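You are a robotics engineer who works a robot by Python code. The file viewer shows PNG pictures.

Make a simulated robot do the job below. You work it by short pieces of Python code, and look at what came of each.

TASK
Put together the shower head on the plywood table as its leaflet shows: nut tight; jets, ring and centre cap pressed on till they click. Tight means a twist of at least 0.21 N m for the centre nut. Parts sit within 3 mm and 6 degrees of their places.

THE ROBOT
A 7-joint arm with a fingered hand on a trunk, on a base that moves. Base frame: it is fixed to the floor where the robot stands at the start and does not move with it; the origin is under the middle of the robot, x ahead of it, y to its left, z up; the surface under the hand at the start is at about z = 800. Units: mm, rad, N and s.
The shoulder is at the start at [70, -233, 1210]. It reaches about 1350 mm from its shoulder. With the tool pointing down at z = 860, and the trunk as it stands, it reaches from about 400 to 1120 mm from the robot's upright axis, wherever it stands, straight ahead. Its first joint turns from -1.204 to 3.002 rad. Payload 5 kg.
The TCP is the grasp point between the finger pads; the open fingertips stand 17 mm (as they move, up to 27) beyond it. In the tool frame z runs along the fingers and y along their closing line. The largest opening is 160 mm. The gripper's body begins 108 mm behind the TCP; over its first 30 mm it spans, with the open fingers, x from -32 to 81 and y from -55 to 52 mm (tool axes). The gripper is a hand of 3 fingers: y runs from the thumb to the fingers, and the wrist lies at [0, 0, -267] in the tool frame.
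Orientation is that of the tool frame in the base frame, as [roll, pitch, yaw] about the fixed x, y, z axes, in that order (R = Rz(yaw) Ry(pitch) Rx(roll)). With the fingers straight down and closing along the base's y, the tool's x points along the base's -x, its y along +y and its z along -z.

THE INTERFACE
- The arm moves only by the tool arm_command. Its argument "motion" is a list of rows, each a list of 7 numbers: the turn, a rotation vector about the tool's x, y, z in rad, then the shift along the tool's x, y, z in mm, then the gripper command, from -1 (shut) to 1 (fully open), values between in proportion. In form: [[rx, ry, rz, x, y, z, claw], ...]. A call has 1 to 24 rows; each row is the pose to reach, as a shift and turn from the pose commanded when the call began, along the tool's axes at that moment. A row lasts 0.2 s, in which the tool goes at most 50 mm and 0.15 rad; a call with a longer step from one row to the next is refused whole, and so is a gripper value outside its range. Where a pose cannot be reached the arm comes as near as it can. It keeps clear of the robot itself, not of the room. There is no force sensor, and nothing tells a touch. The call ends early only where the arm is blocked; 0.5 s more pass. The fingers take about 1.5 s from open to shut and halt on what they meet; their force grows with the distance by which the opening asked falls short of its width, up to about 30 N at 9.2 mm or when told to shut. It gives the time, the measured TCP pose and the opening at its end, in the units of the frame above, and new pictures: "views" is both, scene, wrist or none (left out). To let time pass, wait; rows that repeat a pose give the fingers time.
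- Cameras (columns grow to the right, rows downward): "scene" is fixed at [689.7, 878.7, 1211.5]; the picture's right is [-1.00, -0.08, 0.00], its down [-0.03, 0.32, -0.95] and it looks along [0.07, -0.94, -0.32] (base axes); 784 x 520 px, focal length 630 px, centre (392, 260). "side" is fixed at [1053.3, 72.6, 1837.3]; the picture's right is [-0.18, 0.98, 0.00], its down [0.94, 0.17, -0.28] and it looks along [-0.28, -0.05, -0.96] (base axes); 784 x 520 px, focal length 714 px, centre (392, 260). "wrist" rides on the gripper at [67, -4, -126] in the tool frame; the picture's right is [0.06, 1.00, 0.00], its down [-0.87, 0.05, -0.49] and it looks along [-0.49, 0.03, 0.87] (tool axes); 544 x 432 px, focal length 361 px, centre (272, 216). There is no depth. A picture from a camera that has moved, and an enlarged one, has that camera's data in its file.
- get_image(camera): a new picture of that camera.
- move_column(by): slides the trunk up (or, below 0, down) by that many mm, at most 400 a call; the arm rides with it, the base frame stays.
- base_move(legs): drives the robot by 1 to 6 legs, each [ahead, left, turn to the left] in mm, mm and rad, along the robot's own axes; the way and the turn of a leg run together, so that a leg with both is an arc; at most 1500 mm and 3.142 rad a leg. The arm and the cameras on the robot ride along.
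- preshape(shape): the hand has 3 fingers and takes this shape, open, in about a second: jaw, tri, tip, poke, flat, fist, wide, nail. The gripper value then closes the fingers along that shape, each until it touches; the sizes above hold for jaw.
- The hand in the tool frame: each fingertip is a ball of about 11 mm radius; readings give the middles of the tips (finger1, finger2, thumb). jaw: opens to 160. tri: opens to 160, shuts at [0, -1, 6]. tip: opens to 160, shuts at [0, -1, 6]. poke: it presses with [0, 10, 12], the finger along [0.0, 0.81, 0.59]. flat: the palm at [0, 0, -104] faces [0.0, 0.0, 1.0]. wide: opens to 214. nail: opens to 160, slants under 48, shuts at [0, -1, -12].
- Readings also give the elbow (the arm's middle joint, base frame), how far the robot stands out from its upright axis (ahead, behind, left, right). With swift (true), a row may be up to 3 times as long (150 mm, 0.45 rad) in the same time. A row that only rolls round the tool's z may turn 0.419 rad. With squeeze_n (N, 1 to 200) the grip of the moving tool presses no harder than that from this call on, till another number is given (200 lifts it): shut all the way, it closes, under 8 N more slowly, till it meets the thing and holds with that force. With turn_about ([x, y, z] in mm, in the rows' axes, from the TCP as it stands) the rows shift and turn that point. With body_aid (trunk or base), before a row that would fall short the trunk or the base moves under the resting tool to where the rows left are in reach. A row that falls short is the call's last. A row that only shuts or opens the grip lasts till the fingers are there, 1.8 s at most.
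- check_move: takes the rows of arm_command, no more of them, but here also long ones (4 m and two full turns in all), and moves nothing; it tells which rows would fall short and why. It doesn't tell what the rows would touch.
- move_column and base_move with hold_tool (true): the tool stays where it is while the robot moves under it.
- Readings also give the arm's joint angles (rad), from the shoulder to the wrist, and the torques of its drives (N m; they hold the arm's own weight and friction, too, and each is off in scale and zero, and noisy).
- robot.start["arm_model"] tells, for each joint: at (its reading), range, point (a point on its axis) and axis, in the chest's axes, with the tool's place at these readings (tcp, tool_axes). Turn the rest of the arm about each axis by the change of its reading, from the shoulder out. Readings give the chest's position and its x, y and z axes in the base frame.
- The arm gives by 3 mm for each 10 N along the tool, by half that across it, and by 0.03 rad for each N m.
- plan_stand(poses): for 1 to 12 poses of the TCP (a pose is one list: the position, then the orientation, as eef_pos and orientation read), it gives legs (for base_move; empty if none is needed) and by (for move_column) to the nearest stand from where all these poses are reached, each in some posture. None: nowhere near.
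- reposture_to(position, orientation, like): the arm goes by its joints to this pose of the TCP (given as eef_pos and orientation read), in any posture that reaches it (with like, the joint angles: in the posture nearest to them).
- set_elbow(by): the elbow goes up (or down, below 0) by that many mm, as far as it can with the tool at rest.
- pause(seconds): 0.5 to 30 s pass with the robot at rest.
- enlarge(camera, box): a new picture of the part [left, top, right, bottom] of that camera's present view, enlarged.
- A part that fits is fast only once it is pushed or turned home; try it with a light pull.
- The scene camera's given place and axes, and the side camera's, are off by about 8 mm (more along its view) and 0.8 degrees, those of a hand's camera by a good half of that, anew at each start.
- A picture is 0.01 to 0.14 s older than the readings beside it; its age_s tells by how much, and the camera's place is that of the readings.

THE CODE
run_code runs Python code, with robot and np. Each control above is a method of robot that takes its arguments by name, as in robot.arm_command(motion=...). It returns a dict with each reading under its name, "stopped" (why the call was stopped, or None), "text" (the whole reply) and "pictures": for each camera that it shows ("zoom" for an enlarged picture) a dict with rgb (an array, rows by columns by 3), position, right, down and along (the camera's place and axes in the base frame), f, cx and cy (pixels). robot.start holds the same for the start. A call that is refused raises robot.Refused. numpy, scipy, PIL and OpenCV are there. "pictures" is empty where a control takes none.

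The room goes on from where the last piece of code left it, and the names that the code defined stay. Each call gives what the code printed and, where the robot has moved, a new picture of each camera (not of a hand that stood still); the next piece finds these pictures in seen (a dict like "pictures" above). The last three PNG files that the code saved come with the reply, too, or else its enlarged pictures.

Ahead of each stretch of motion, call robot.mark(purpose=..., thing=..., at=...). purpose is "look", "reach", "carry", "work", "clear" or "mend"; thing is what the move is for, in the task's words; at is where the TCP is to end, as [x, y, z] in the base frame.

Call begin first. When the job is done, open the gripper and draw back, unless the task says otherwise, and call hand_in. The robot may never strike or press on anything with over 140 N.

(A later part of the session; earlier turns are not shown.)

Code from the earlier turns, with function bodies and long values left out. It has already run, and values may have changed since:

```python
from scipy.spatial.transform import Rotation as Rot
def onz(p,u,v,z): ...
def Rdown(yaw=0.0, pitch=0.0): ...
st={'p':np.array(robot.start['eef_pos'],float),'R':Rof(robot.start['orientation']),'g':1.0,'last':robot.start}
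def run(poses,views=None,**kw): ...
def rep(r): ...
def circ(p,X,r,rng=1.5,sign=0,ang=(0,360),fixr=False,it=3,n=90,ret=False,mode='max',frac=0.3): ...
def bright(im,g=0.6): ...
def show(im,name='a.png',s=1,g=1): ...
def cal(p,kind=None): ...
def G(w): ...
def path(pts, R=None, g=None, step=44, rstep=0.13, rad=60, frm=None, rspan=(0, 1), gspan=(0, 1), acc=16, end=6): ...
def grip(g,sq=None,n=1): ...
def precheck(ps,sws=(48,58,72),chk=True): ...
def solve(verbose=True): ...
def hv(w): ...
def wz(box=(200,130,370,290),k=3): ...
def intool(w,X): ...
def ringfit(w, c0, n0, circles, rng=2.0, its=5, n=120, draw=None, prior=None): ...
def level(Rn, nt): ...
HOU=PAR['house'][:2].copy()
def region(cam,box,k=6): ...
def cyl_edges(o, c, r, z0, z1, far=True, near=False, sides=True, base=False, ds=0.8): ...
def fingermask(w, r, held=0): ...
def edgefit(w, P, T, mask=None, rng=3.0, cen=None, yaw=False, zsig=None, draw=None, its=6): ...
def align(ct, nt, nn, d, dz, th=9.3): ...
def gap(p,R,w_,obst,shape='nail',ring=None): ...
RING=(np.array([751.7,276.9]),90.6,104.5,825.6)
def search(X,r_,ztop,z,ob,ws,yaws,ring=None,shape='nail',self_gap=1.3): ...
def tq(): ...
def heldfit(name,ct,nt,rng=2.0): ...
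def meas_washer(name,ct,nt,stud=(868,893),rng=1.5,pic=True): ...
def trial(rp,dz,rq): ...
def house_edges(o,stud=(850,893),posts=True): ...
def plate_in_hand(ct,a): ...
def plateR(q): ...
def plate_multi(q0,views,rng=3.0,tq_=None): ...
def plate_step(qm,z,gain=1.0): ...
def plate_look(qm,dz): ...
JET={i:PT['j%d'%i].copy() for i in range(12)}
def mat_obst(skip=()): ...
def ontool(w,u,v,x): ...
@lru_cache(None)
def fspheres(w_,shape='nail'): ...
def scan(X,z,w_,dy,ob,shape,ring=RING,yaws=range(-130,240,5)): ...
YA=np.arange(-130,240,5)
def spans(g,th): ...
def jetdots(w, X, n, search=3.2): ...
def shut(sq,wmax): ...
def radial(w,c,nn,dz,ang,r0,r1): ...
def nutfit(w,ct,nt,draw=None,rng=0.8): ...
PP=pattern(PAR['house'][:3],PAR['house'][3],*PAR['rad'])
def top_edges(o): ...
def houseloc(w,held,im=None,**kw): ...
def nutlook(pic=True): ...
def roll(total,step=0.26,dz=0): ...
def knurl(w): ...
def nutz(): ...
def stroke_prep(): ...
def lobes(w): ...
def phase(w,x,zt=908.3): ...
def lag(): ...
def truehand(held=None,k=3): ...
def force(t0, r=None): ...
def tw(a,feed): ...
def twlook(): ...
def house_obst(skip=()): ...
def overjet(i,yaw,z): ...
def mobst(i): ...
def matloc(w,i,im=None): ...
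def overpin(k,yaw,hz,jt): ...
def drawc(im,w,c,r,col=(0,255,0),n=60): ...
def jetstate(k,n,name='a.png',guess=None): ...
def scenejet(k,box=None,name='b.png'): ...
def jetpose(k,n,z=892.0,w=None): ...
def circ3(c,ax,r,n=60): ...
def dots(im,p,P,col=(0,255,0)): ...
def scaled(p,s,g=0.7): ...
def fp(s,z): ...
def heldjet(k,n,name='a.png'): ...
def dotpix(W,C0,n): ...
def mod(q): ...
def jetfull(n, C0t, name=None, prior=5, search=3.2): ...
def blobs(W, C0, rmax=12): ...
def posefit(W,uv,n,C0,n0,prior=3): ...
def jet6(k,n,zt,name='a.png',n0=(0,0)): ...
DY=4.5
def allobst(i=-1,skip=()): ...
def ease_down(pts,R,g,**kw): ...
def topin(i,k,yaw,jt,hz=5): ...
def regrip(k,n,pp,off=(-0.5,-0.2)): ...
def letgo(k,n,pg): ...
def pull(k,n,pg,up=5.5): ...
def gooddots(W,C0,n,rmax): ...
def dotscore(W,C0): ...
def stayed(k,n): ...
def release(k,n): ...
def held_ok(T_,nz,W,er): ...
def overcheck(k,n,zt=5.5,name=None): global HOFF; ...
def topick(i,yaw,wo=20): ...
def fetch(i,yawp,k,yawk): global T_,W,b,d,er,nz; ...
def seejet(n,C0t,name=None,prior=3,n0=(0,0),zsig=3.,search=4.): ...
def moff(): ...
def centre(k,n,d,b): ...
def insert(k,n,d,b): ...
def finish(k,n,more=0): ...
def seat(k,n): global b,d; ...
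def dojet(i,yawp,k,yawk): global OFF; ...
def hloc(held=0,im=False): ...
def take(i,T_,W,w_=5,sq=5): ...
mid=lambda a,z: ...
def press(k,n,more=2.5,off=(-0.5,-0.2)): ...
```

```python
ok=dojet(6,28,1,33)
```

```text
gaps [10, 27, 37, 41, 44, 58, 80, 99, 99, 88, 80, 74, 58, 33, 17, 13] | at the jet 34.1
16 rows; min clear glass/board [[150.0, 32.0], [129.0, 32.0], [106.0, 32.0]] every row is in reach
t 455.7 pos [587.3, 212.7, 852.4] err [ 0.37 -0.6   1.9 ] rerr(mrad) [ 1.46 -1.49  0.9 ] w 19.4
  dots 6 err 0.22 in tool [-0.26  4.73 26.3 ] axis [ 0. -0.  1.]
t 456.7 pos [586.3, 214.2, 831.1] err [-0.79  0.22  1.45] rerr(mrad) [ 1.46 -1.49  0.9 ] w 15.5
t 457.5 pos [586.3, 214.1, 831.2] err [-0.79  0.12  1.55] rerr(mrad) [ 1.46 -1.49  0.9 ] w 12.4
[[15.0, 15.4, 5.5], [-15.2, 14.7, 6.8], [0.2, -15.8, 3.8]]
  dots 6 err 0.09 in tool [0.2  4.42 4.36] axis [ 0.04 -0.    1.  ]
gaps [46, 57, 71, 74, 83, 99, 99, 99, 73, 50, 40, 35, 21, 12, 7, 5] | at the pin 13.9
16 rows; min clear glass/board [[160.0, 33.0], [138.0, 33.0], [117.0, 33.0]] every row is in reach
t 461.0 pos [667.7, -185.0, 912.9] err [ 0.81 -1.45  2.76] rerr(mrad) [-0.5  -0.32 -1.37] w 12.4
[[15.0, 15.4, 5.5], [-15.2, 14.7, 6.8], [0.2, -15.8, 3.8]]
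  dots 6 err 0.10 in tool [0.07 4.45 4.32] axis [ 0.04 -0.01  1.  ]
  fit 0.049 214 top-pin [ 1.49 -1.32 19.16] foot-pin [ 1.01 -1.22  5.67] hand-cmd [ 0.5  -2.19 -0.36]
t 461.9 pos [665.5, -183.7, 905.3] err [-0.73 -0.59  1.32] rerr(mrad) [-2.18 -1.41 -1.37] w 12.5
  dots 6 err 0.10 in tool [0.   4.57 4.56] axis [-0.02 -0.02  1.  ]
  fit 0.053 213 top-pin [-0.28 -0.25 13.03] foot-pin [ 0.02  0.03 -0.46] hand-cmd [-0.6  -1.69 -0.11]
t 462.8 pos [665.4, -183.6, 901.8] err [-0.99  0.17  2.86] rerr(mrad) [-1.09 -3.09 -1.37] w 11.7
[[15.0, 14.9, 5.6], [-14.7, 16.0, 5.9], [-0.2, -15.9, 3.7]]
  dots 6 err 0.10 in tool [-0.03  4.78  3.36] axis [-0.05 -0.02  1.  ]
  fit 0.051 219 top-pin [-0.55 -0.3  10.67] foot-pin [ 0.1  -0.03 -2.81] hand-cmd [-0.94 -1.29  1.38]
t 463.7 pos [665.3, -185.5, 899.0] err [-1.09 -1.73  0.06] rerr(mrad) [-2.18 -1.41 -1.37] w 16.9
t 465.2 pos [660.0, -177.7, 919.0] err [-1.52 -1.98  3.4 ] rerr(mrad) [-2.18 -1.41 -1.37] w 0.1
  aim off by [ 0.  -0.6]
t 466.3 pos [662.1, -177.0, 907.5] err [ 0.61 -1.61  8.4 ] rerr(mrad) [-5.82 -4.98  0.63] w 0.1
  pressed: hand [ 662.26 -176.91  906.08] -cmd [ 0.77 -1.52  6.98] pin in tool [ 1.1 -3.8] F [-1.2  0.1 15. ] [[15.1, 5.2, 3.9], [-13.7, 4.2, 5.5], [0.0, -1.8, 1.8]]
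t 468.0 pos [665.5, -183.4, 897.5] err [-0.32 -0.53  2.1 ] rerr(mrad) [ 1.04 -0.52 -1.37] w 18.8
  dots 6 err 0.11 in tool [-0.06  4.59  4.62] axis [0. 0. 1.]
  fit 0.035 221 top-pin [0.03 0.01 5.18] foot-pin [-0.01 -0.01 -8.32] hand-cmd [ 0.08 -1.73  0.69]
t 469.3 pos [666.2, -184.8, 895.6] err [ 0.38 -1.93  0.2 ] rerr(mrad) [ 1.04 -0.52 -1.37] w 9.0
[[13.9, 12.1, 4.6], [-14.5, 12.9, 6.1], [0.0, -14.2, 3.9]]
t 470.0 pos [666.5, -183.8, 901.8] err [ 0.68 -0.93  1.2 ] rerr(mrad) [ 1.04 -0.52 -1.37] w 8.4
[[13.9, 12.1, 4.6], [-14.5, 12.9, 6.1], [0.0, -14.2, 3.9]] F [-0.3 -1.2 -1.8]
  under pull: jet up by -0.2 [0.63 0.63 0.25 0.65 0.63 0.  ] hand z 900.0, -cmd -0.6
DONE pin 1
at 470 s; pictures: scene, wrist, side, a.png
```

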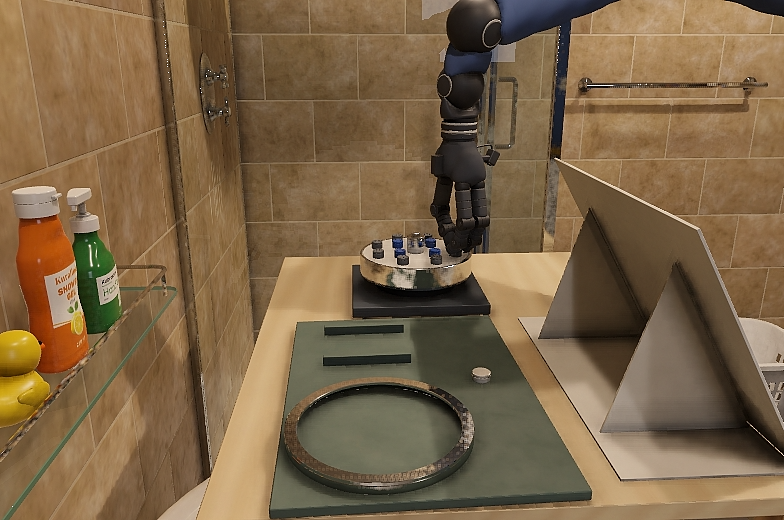

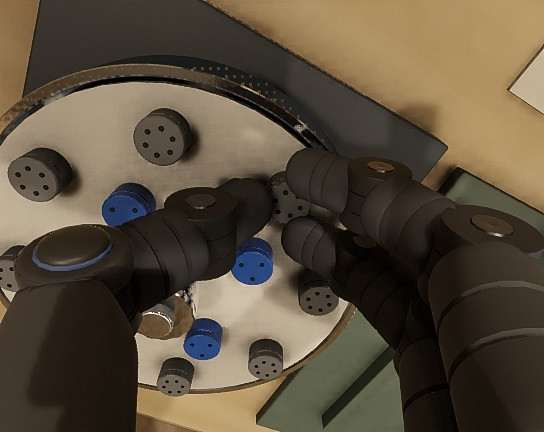

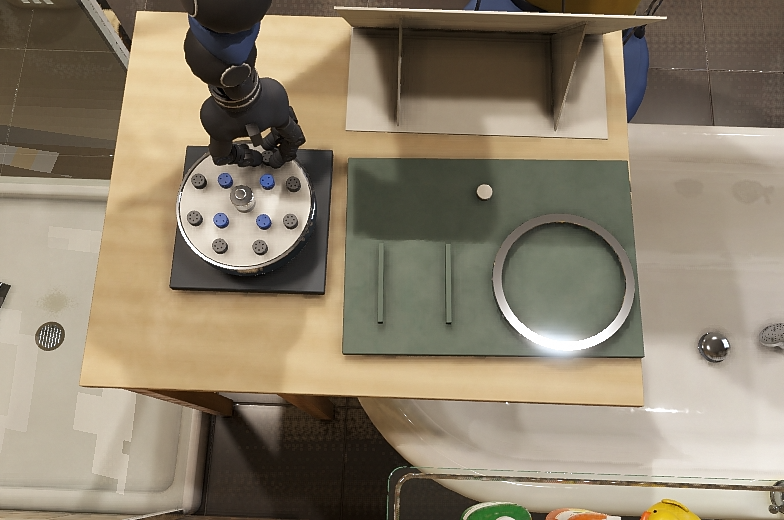

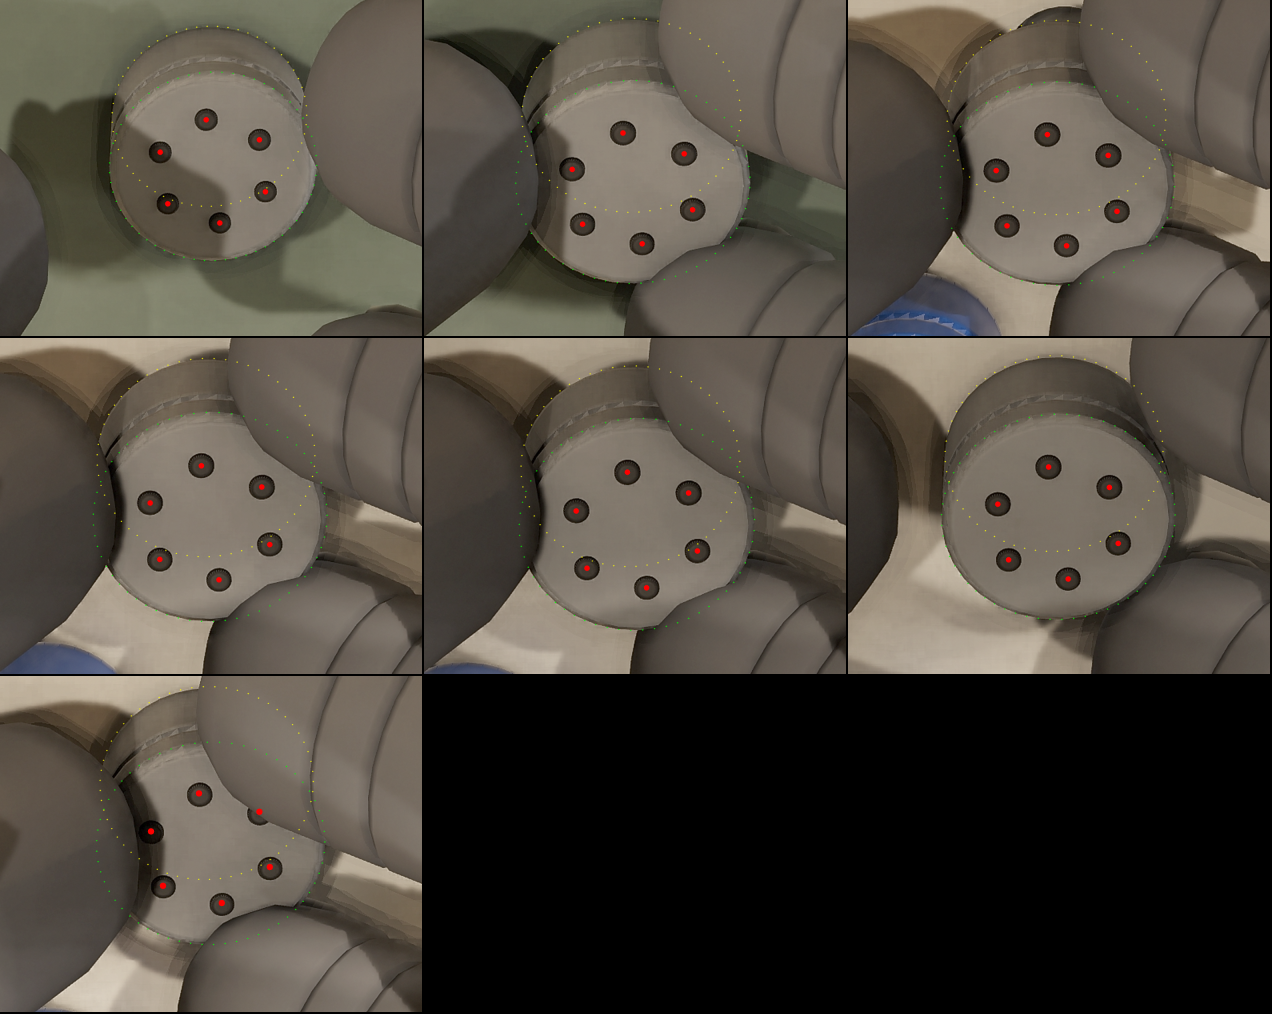

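```python
S=cal(region('scene',(275,365,485,500),5));show(S,'a.png',1.2,0.7)
D_=cal(region('side',(485,205,645,360),5));show(D_,'b.png',1.2,0.8)
print(RING)
```

```text
(array([751.7, 276.9]), 90.6, 104.5, 825.6)
at 470 s; pictures: a.png, b.png
```

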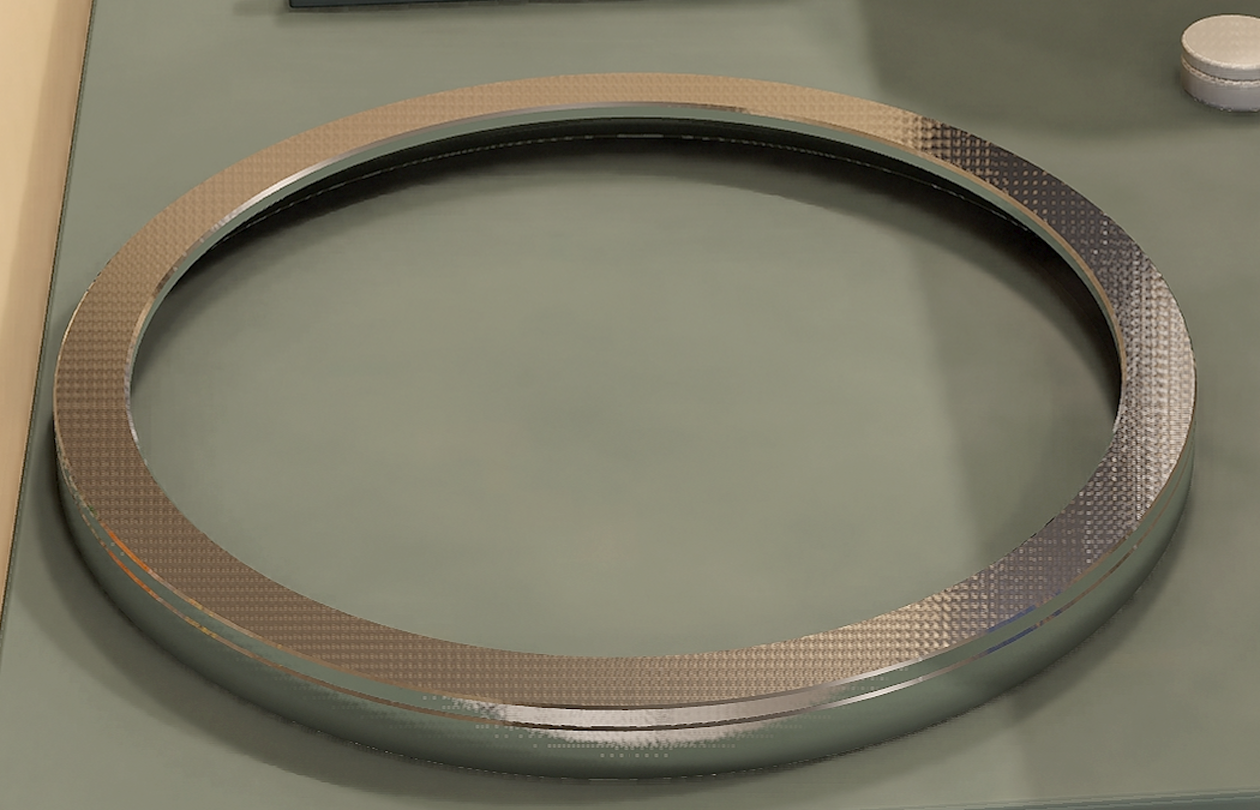

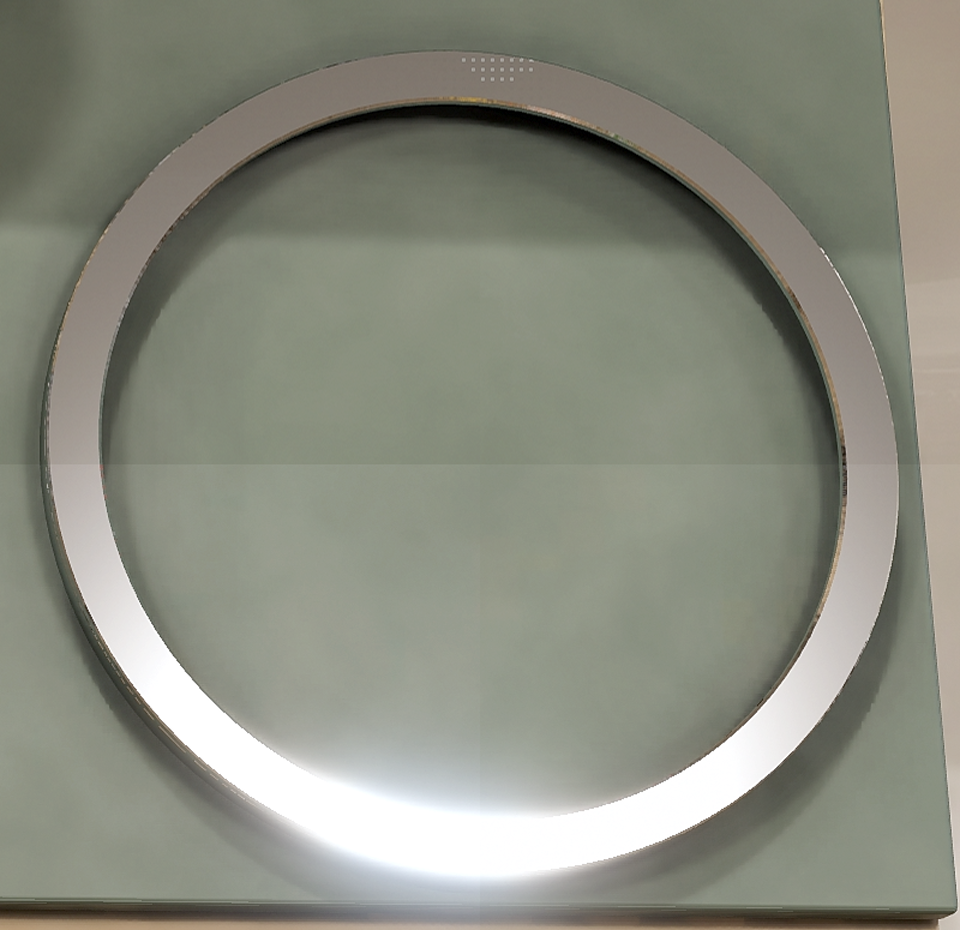

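```python
def topcirc(p,c,nn,draw=None,rng=2.5):
    return ringfit(p,c,nn,[(103.5,0,0,'max',(0,360)),(91.3,0,0,'max',(0,360))],rng=rng,draw=draw)
for p in (S,D_):
    for r0 in (91.3,103.6):
        print(circ(p,np.r_[RING[0],825.6],r0,1.5,n=180))
RC=np.r_[RING[0],825.6];R1=Rdown(10);p0=st['p'];p1=np.r_[RC[:2],862]
ps=path([np.r_[p0[:2],948],np.r_[p0[:2]*0.5+p1[:2]*0.5,948],np.r_[p1[:2],915],p1],R1,1.0,rad=45,rspan=(0.1,0.9),gspan=(0.25,0.85),acc=13)
ps=[(p,R,max(g,G(18))) for p,R,g in ps]
print([np.round(np.r_[p,(g+1)*80]).tolist() for p,R,g in ps])
if precheck(ps):
    robot.mark(purpose='reach',thing='ring',at=[float(RC[0]),float(RC[1]),811.])
    r=run(ps,squeeze_n=200);r=robot.preshape(shape='wide');st['last']=r;st['g']=1.0;rep(r);print(r['fingertips'],r['grip_width'])
```

```text
(array([751.57, 276.66, 825.6 ]), np.float64(91.91060096390423), 0.06919032352930543)
(array([751.6 , 276.64, 825.6 ]), np.float64(104.12564061233226), 0.06000044905574953)
(array([752.13, 277.  , 825.6 ]), np.float64(91.2535552970894), 0.16751093342652723)
(array([751.57, 277.1 , 825.6 ]), np.float64(104.13186841405349), 0.0831022849280032)
[[666.0, -183.0, 913.0, 18.0], [667.0, -174.0, 935.0, 18.0], [674.0, -142.0, 948.0, 18.0], [681.0, -101.0, 948.0, 18.0], [689.0, -60.0, 948.0, 18.0], [696.0, -20.0, 948.0, 36.0], [704.0, 21.0, 948.0, 55.0], [711.0, 61.0, 945.0, 75.0], [719.0, 102.0, 940.0, 94.0], [726.0, 142.0, 934.0, 114.0], [734.0, 182.0, 929.0, 134.0], [741.0, 222.0, 923.0, 153.0], [749.0, 260.0, 911.0, 160.0], [751.0, 275.0, 885.0, 160.0], [752.0, 277.0, 868.0, 160.0], [752.0, 277.0, 862.0, 160.0]]
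16 rows; min clear glass/board [[161.0, 89.0], [139.0, 89.0], [118.0, 89.0]] every row is in reach
t 473.8 pos [749.8, 275.1, 862.8] err [-1.9 -1.8  0.8] rerr(mrad) [-3.83 -4.74  1.05] w 158.5
t 474.7 pos [749.8, 274.9, 862.9] err [-1.9 -2.   0.9] rerr(mrad) [-3.83 -4.74  1.05] w 213.3
[[15.4, 117.5, -12.0], [-14.8, 118.3, -11.3], [-0.7, -117.8, -15.1]] 213.3
at 475 s; pictures: scene, wrist, side
```

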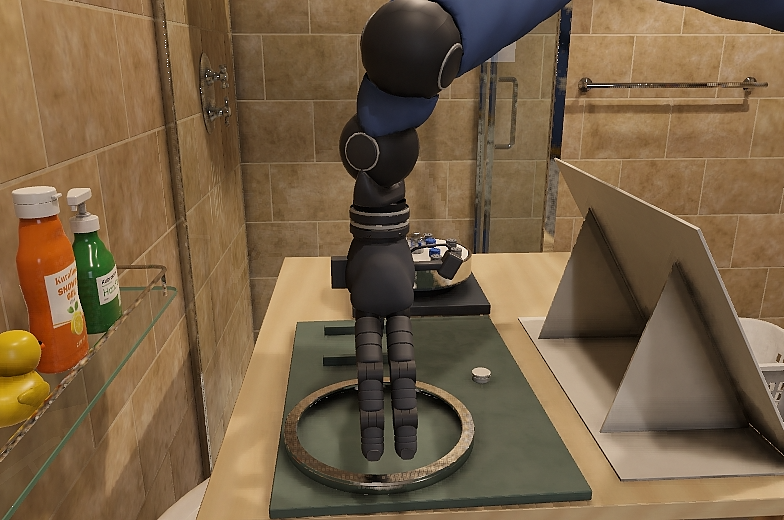

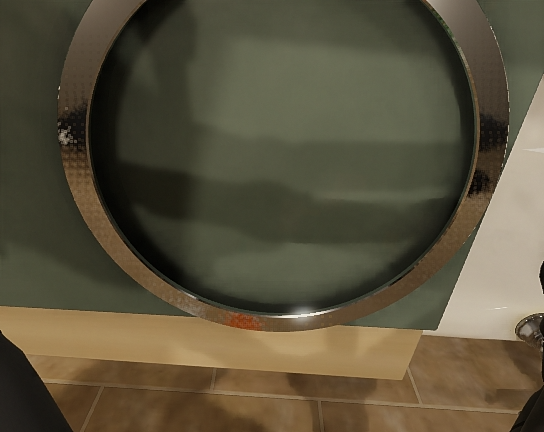

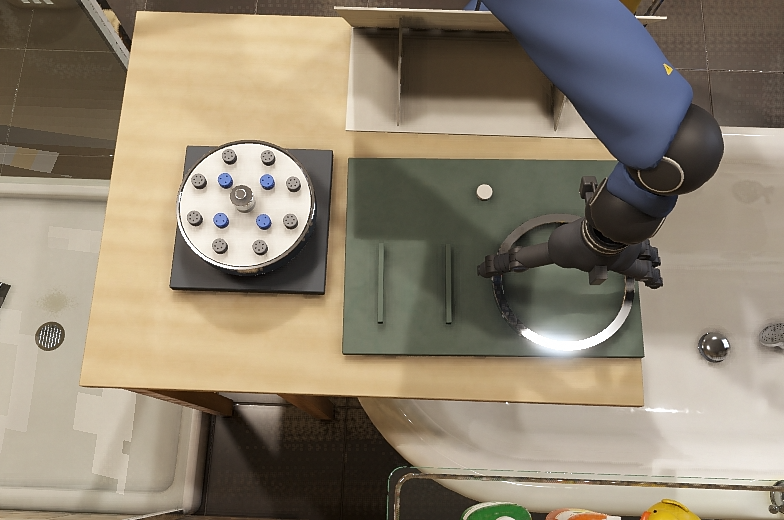

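```python
def ringedges(o,c,nn=None,a=(0,360)):
    # silhouette edges of the ring seen from o (level or tilted a little)
    E=[cyl_edges(o,c,104.13,c[2]-4,c[2]-0.6,near=False,sides=False,ds=2.5)];P,T=E[0]
    if nn is not None:
        Rr=Rot.align_vectors([nn],[[0,0,1.]])[0].as_matrix();P=(P-c)@Rr.T+c;T=T@Rr.T
    return P,T
w=cal(region('wrist',(30,0,544,350),2));im=bright(w['rgb'],0.8).copy()
P,T=ringedges(w['position'],RC);x,e,n_=edgefit(w,P,T,rng=4,draw=im);print(x,e,n_,'ring in tool',intool(w,RC+x[:3]),'hand-cmd',hv(w)[0]-x[:3]-st['p']);show(im,'a.png')
S=scaled(cal(region('scene',(340,400,440,500),6)),1.5,0.6);h=hv(w)[0]-x[:3];im=S['rgb'].copy()
for tp in ([15,118,-11.7],[-15,118,-11.7]):
    c=h+st['R']@tp;d=c-S['position'];dots(im,S,circ3(c,d/np.linalg.norm(d),10),(0,255,255))
show(im,'b.png')
D_=cal(region('side',(600,200,680,370),4));print('mat edge',[onz(D_,u,v,811.5).round(1) for u,v in ((137,100),(173,610))]);show(D_,'c.png',1,0.7)
```

```text
[-1.46 -0.8   2.19  0.  ] 0.023228495139171686 191 ring in tool [-0.5   1.9  34.44] hand-cmd [-0.32 -1.82 -1.95]
mat edge [array([641.4, 376. , 811.5]), array([834.8, 406.1, 811.5])]
at 475 s; pictures: a.png, b.png, c.png
```

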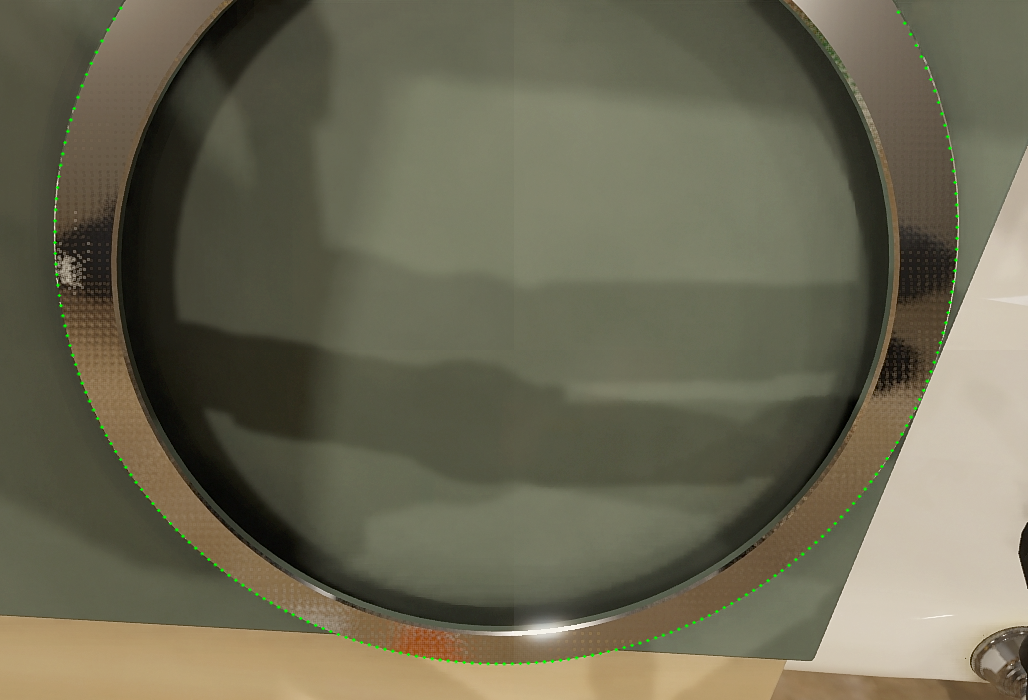

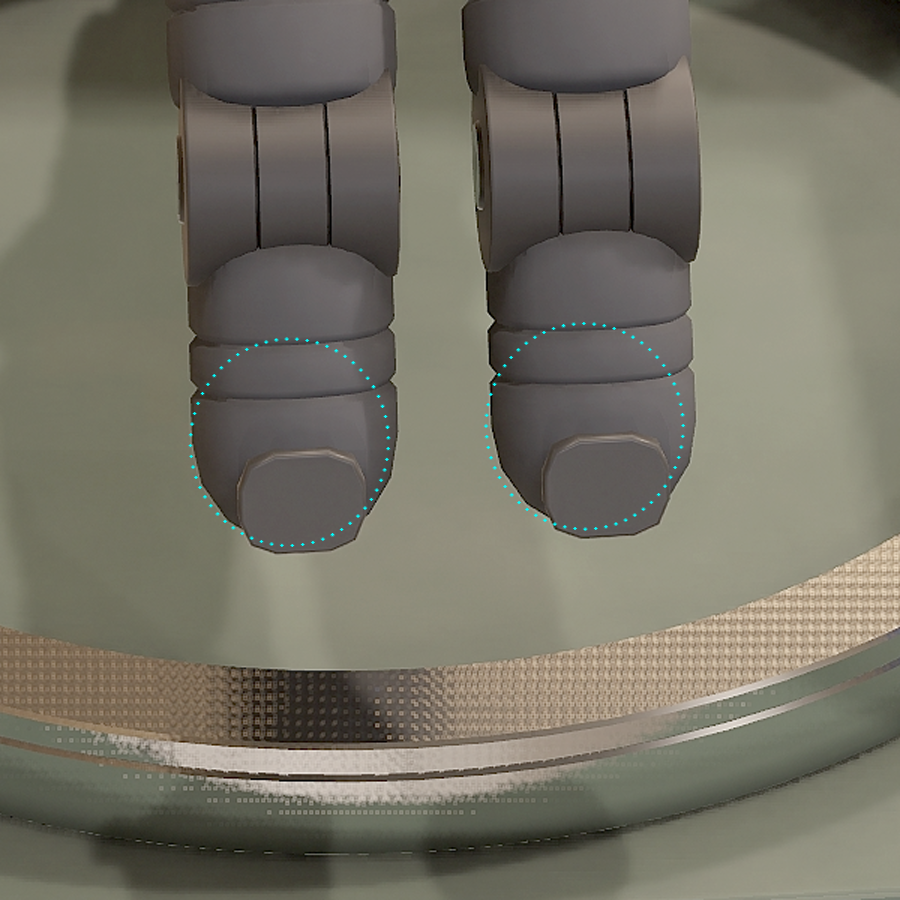

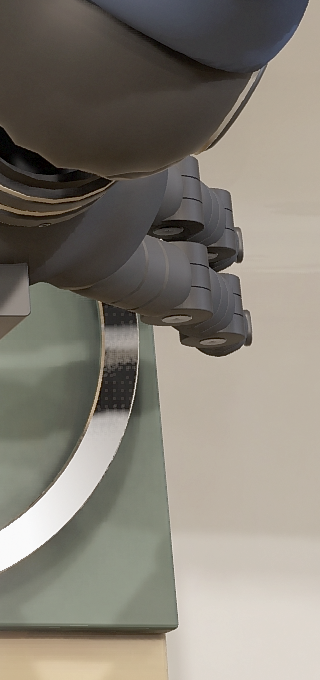

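```python
R2=st['R']@Rot.from_rotvec([np.radians(-0.9),0,0]).as_matrix()
p2=np.r_[RC[:2]-(R2@[0,0.9,-13])[:2],812.8]-[-0.5,-1.0,-0.7]
ps=path([np.r_[p2[:2],835],p2],R2,1.0,step=16,rad=10,acc=8,end=3,rspan=(0,0.5));print([np.round(p[0],1).tolist() for p in ps])
r=run(ps);tq0=tq()
def ringsee(c0,nn=None,name='a.png',tilt=False):
    w=cal(region('wrist',(0,100,544,432),2));im=bright(w['rgb'],0.8).copy();mk=fingermask(w,st['last'])
    P,T=ringedges(w['position'],c0,nn);x,e,n_=edgefit(w,P,T,rng=4,draw=im,mask=None);show(im,name)
    print('fit %.3f %d'%(e,n_),'ring in tool',intool(w,c0+x[:3]).round(2));return w,x
w,x=ringsee(RC);print('hand',hv(w)[0]-x[:3],'-cmd',hv(w)[0]-x[:3]-st['p'])
S=scaled(cal(region('scene',(340,430,440,515),6)),1.5,0.6);show(S,'b.png')
```

```text
[[751.9, 277.0, 854.8], [752.2, 277.1, 840.4], [752.3, 277.2, 826.1], [752.3, 277.2, 816.2], [752.3, 277.2, 813.5]]
t 476.2 pos [751.6, 276.2, 812.2] err [-0.72 -1.01 -1.3 ] rerr(mrad) [-1.91 -1.35  2.06] w 213.7
fit 0.007 120 ring in tool [  0.59   0.63 -13.51]
hand [752.36 276.55 812.08] -cmd [ 0.04 -0.67 -1.42]
at 476 s; pictures: scene, wrist, side, a.png, b.png
```

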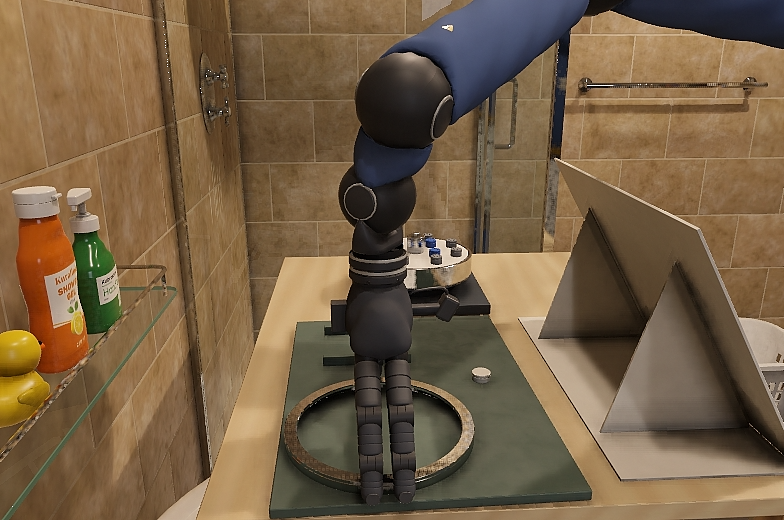

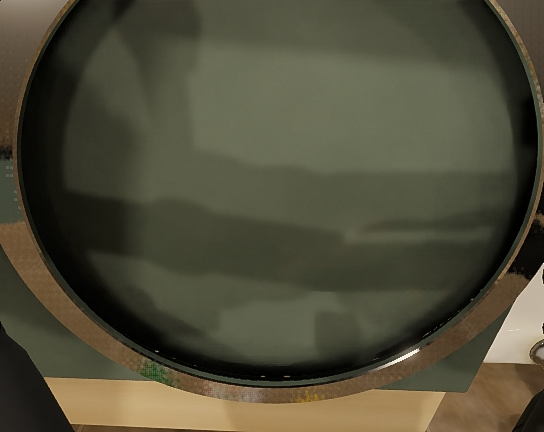

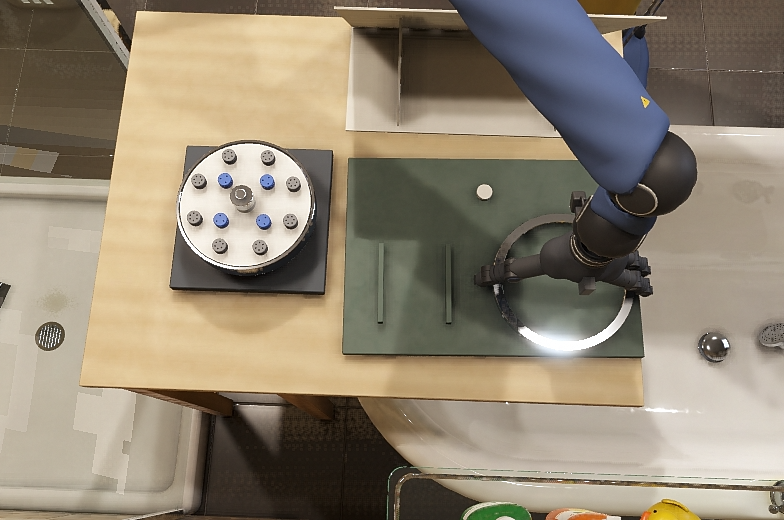

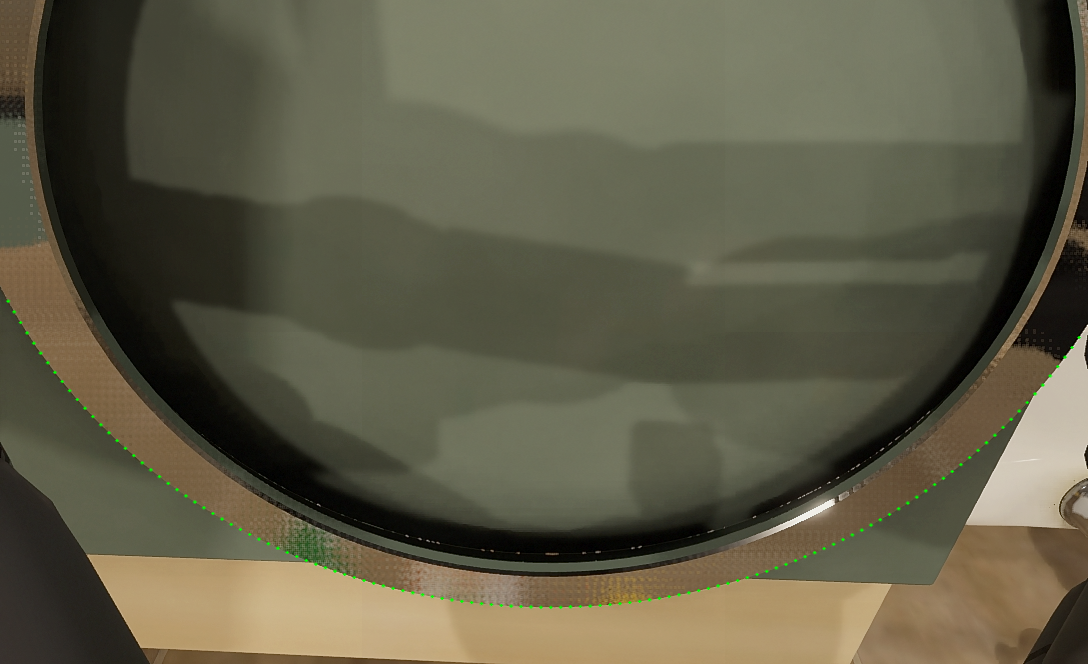

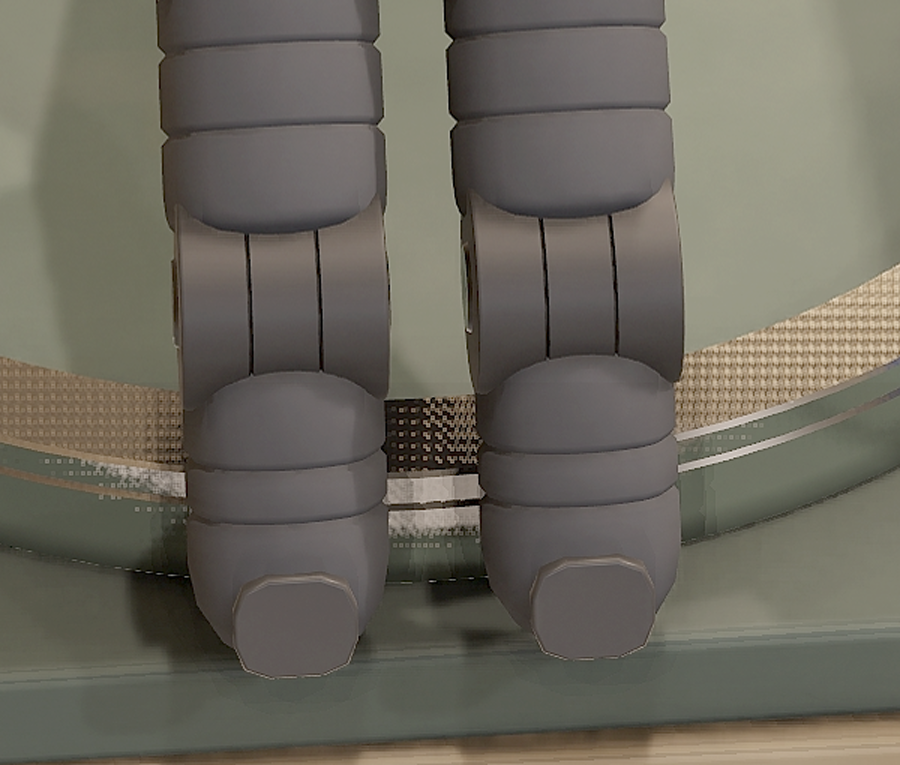

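```python
r=grip(0.7,14,1);print(r['fingertips'])
if r['grip_width']>209: r=grip(0.7,14,1);print(r['fingertips'])
w,x=ringsee(RC);print('hand',hv(w)[0]-x[:3],'F',force(tq0))
S=scaled(cal(region('scene',(340,430,440,515),6)),1.5,0.6);show(S,'b.png')
D_=scaled(cal(region('side',(460,245,540,305),6)),2,0.6);show(D_,'c.png')
```

```text
t 477.2 pos [752.4, 277.1, 814.8] err [ 0.08 -0.11  1.3 ] rerr(mrad) [ 0.41 -2.97  2.06] w 206.3
[[15.1, 113.1, -7.2], [-15.0, 113.1, -8.3], [0.1, -113.7, -10.7]]
fit 0.003 119 ring in tool [  0.87   0.65 -12.46]
hand [752.64 276.57 813.14] F [ 0.79 -0.01  0.55]
at 477 s; pictures: scene, wrist, side, a.png, b.png, c.png
```

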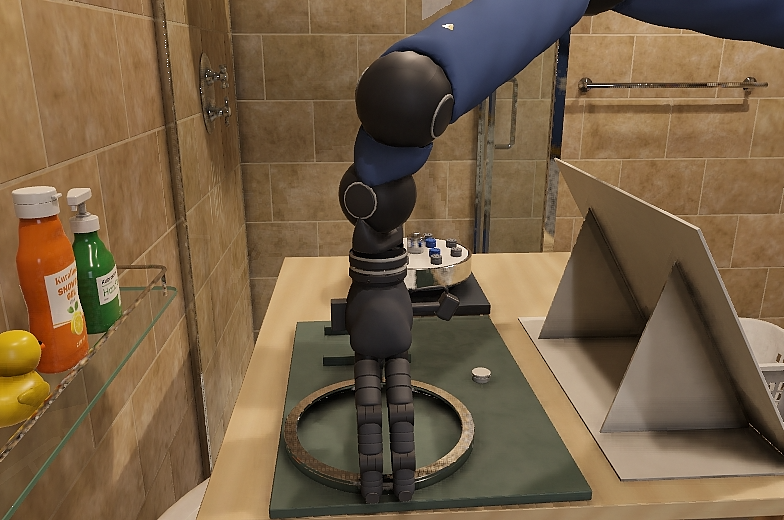

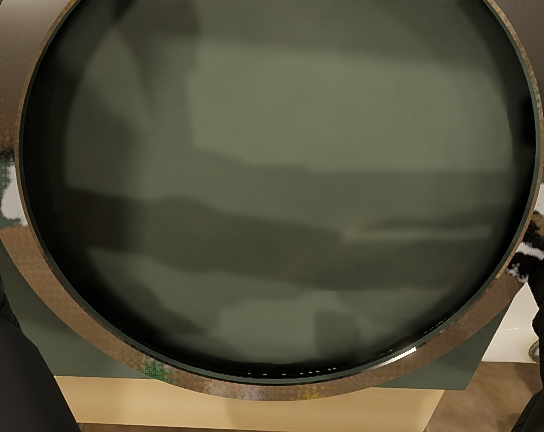

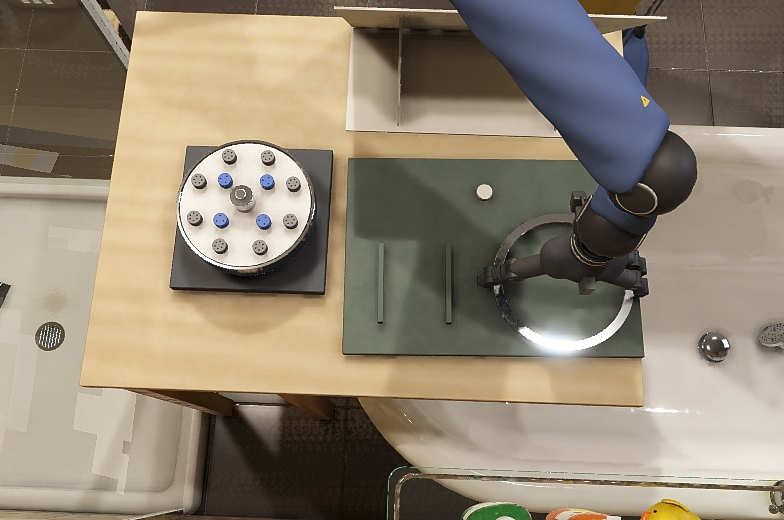

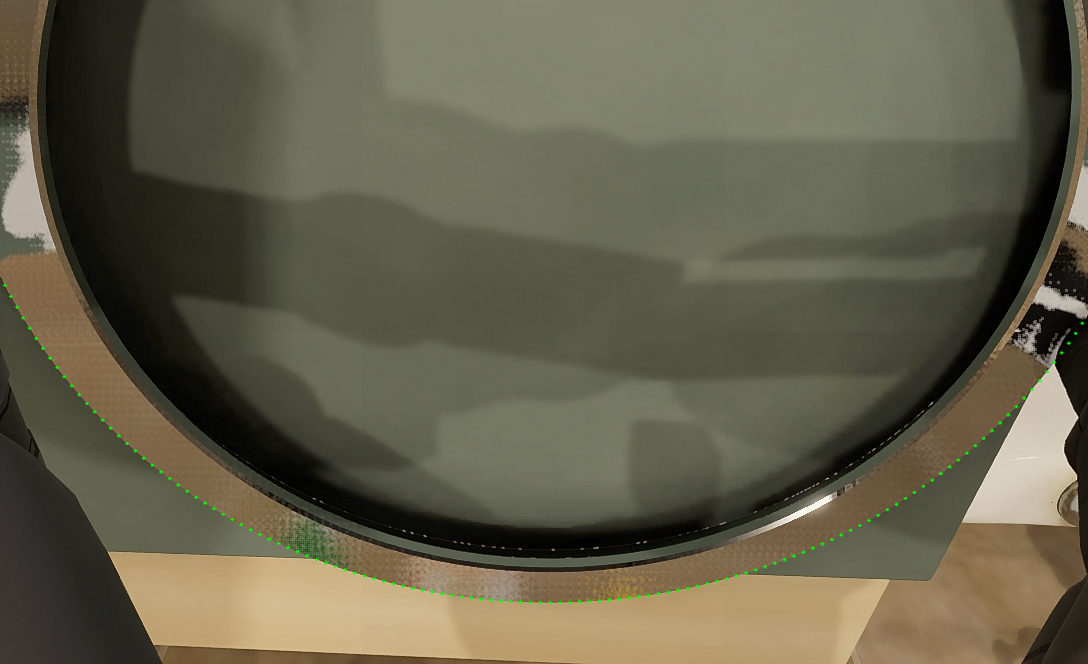

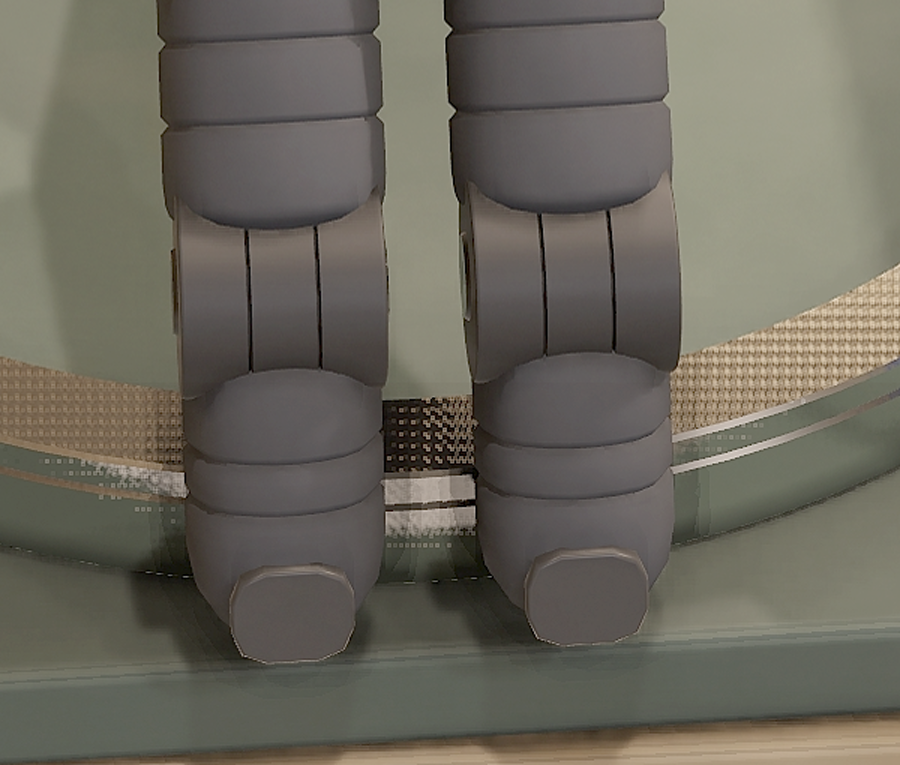

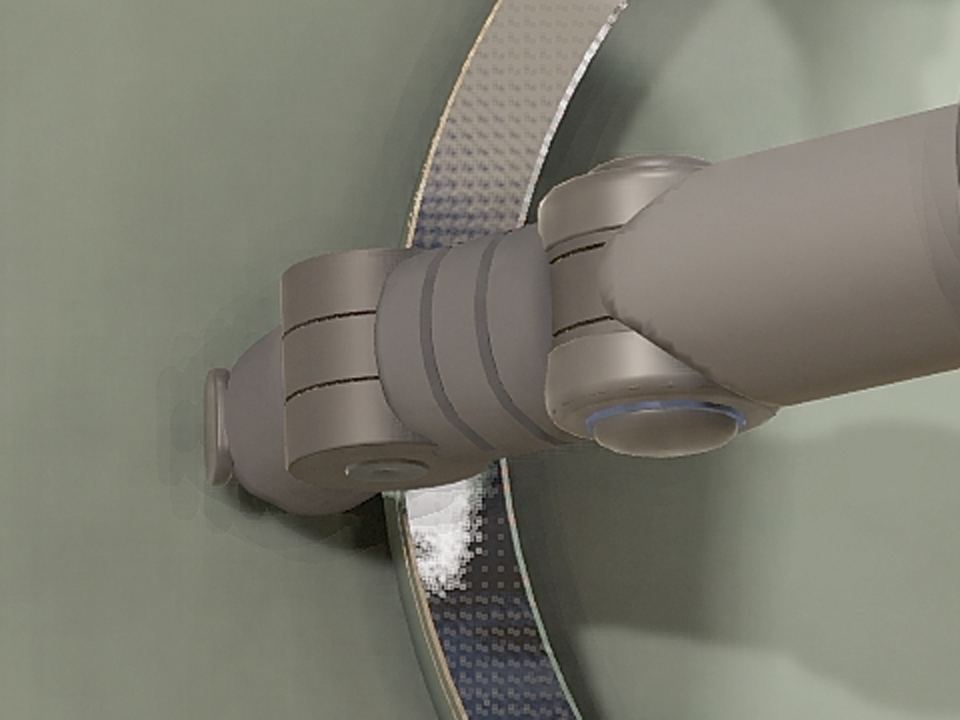

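```python
RT0=intool(w,RC+x[:3]);NT0=hv(w)[1].T@[0,0,1.]
robot.mark(purpose='carry',thing='ring',at=[float(HOU[0]),float(HOU[1]),872.])
p0=st['p'].copy();r=run([(p0+[0,0,z],st['R'],st['g']) for z in (4,11,20)]);print(r['fingertips'],force(tq0))
def ringpose(name='a.png',guess=None):
    w=cal(region('wrist',(0,0,544,432),2));h,R=hv(w);c0=h+R@(RT0 if guess is None else guess[0]);n0=R@(NT0 if guess is None else guess[1]);im=bright(w['rgb'],0.8).copy()
    c,nn,e=ringfit(w,c0,n0,[(104.13,0.6,0,'max',(115,245)),(91.9,0,0,'outer',(75,285))],rng=1.6,draw=im)
    show(im,name);print('fit %.3f'%e,'ring in tool',intool(w,c).round(2),'normal (world)',nn.round(4),'tool',(R.T@nn).round(4));return w,c,nn
w,c,nn=ringpose();print(NT0)
S=cal(region('scene',(275,345,485,500),4));show(S,'b.png',1.2,0.7)
```

```text
t 478.8 pos [751.2, 277.1, 832.9] err [-1.12 -0.11 -0.6 ] rerr(mrad) [-1.56 -3.32  2.06] w 207.0
[[15.1, 113.1, -7.2], [-15.0, 113.1, -8.3], [0.1, -113.7, -10.7]] [ 0.79  0.35 -0.85]
fit 0.076 ring in tool [  6.54   0.42 -13.12] normal (world) [-0.03 -0.    1.  ] tool [ 0.03  0.02 -1.  ]
[-0.    0.01 -1.  ]
at 479 s; pictures: scene, wrist, side, a.png, b.png
```

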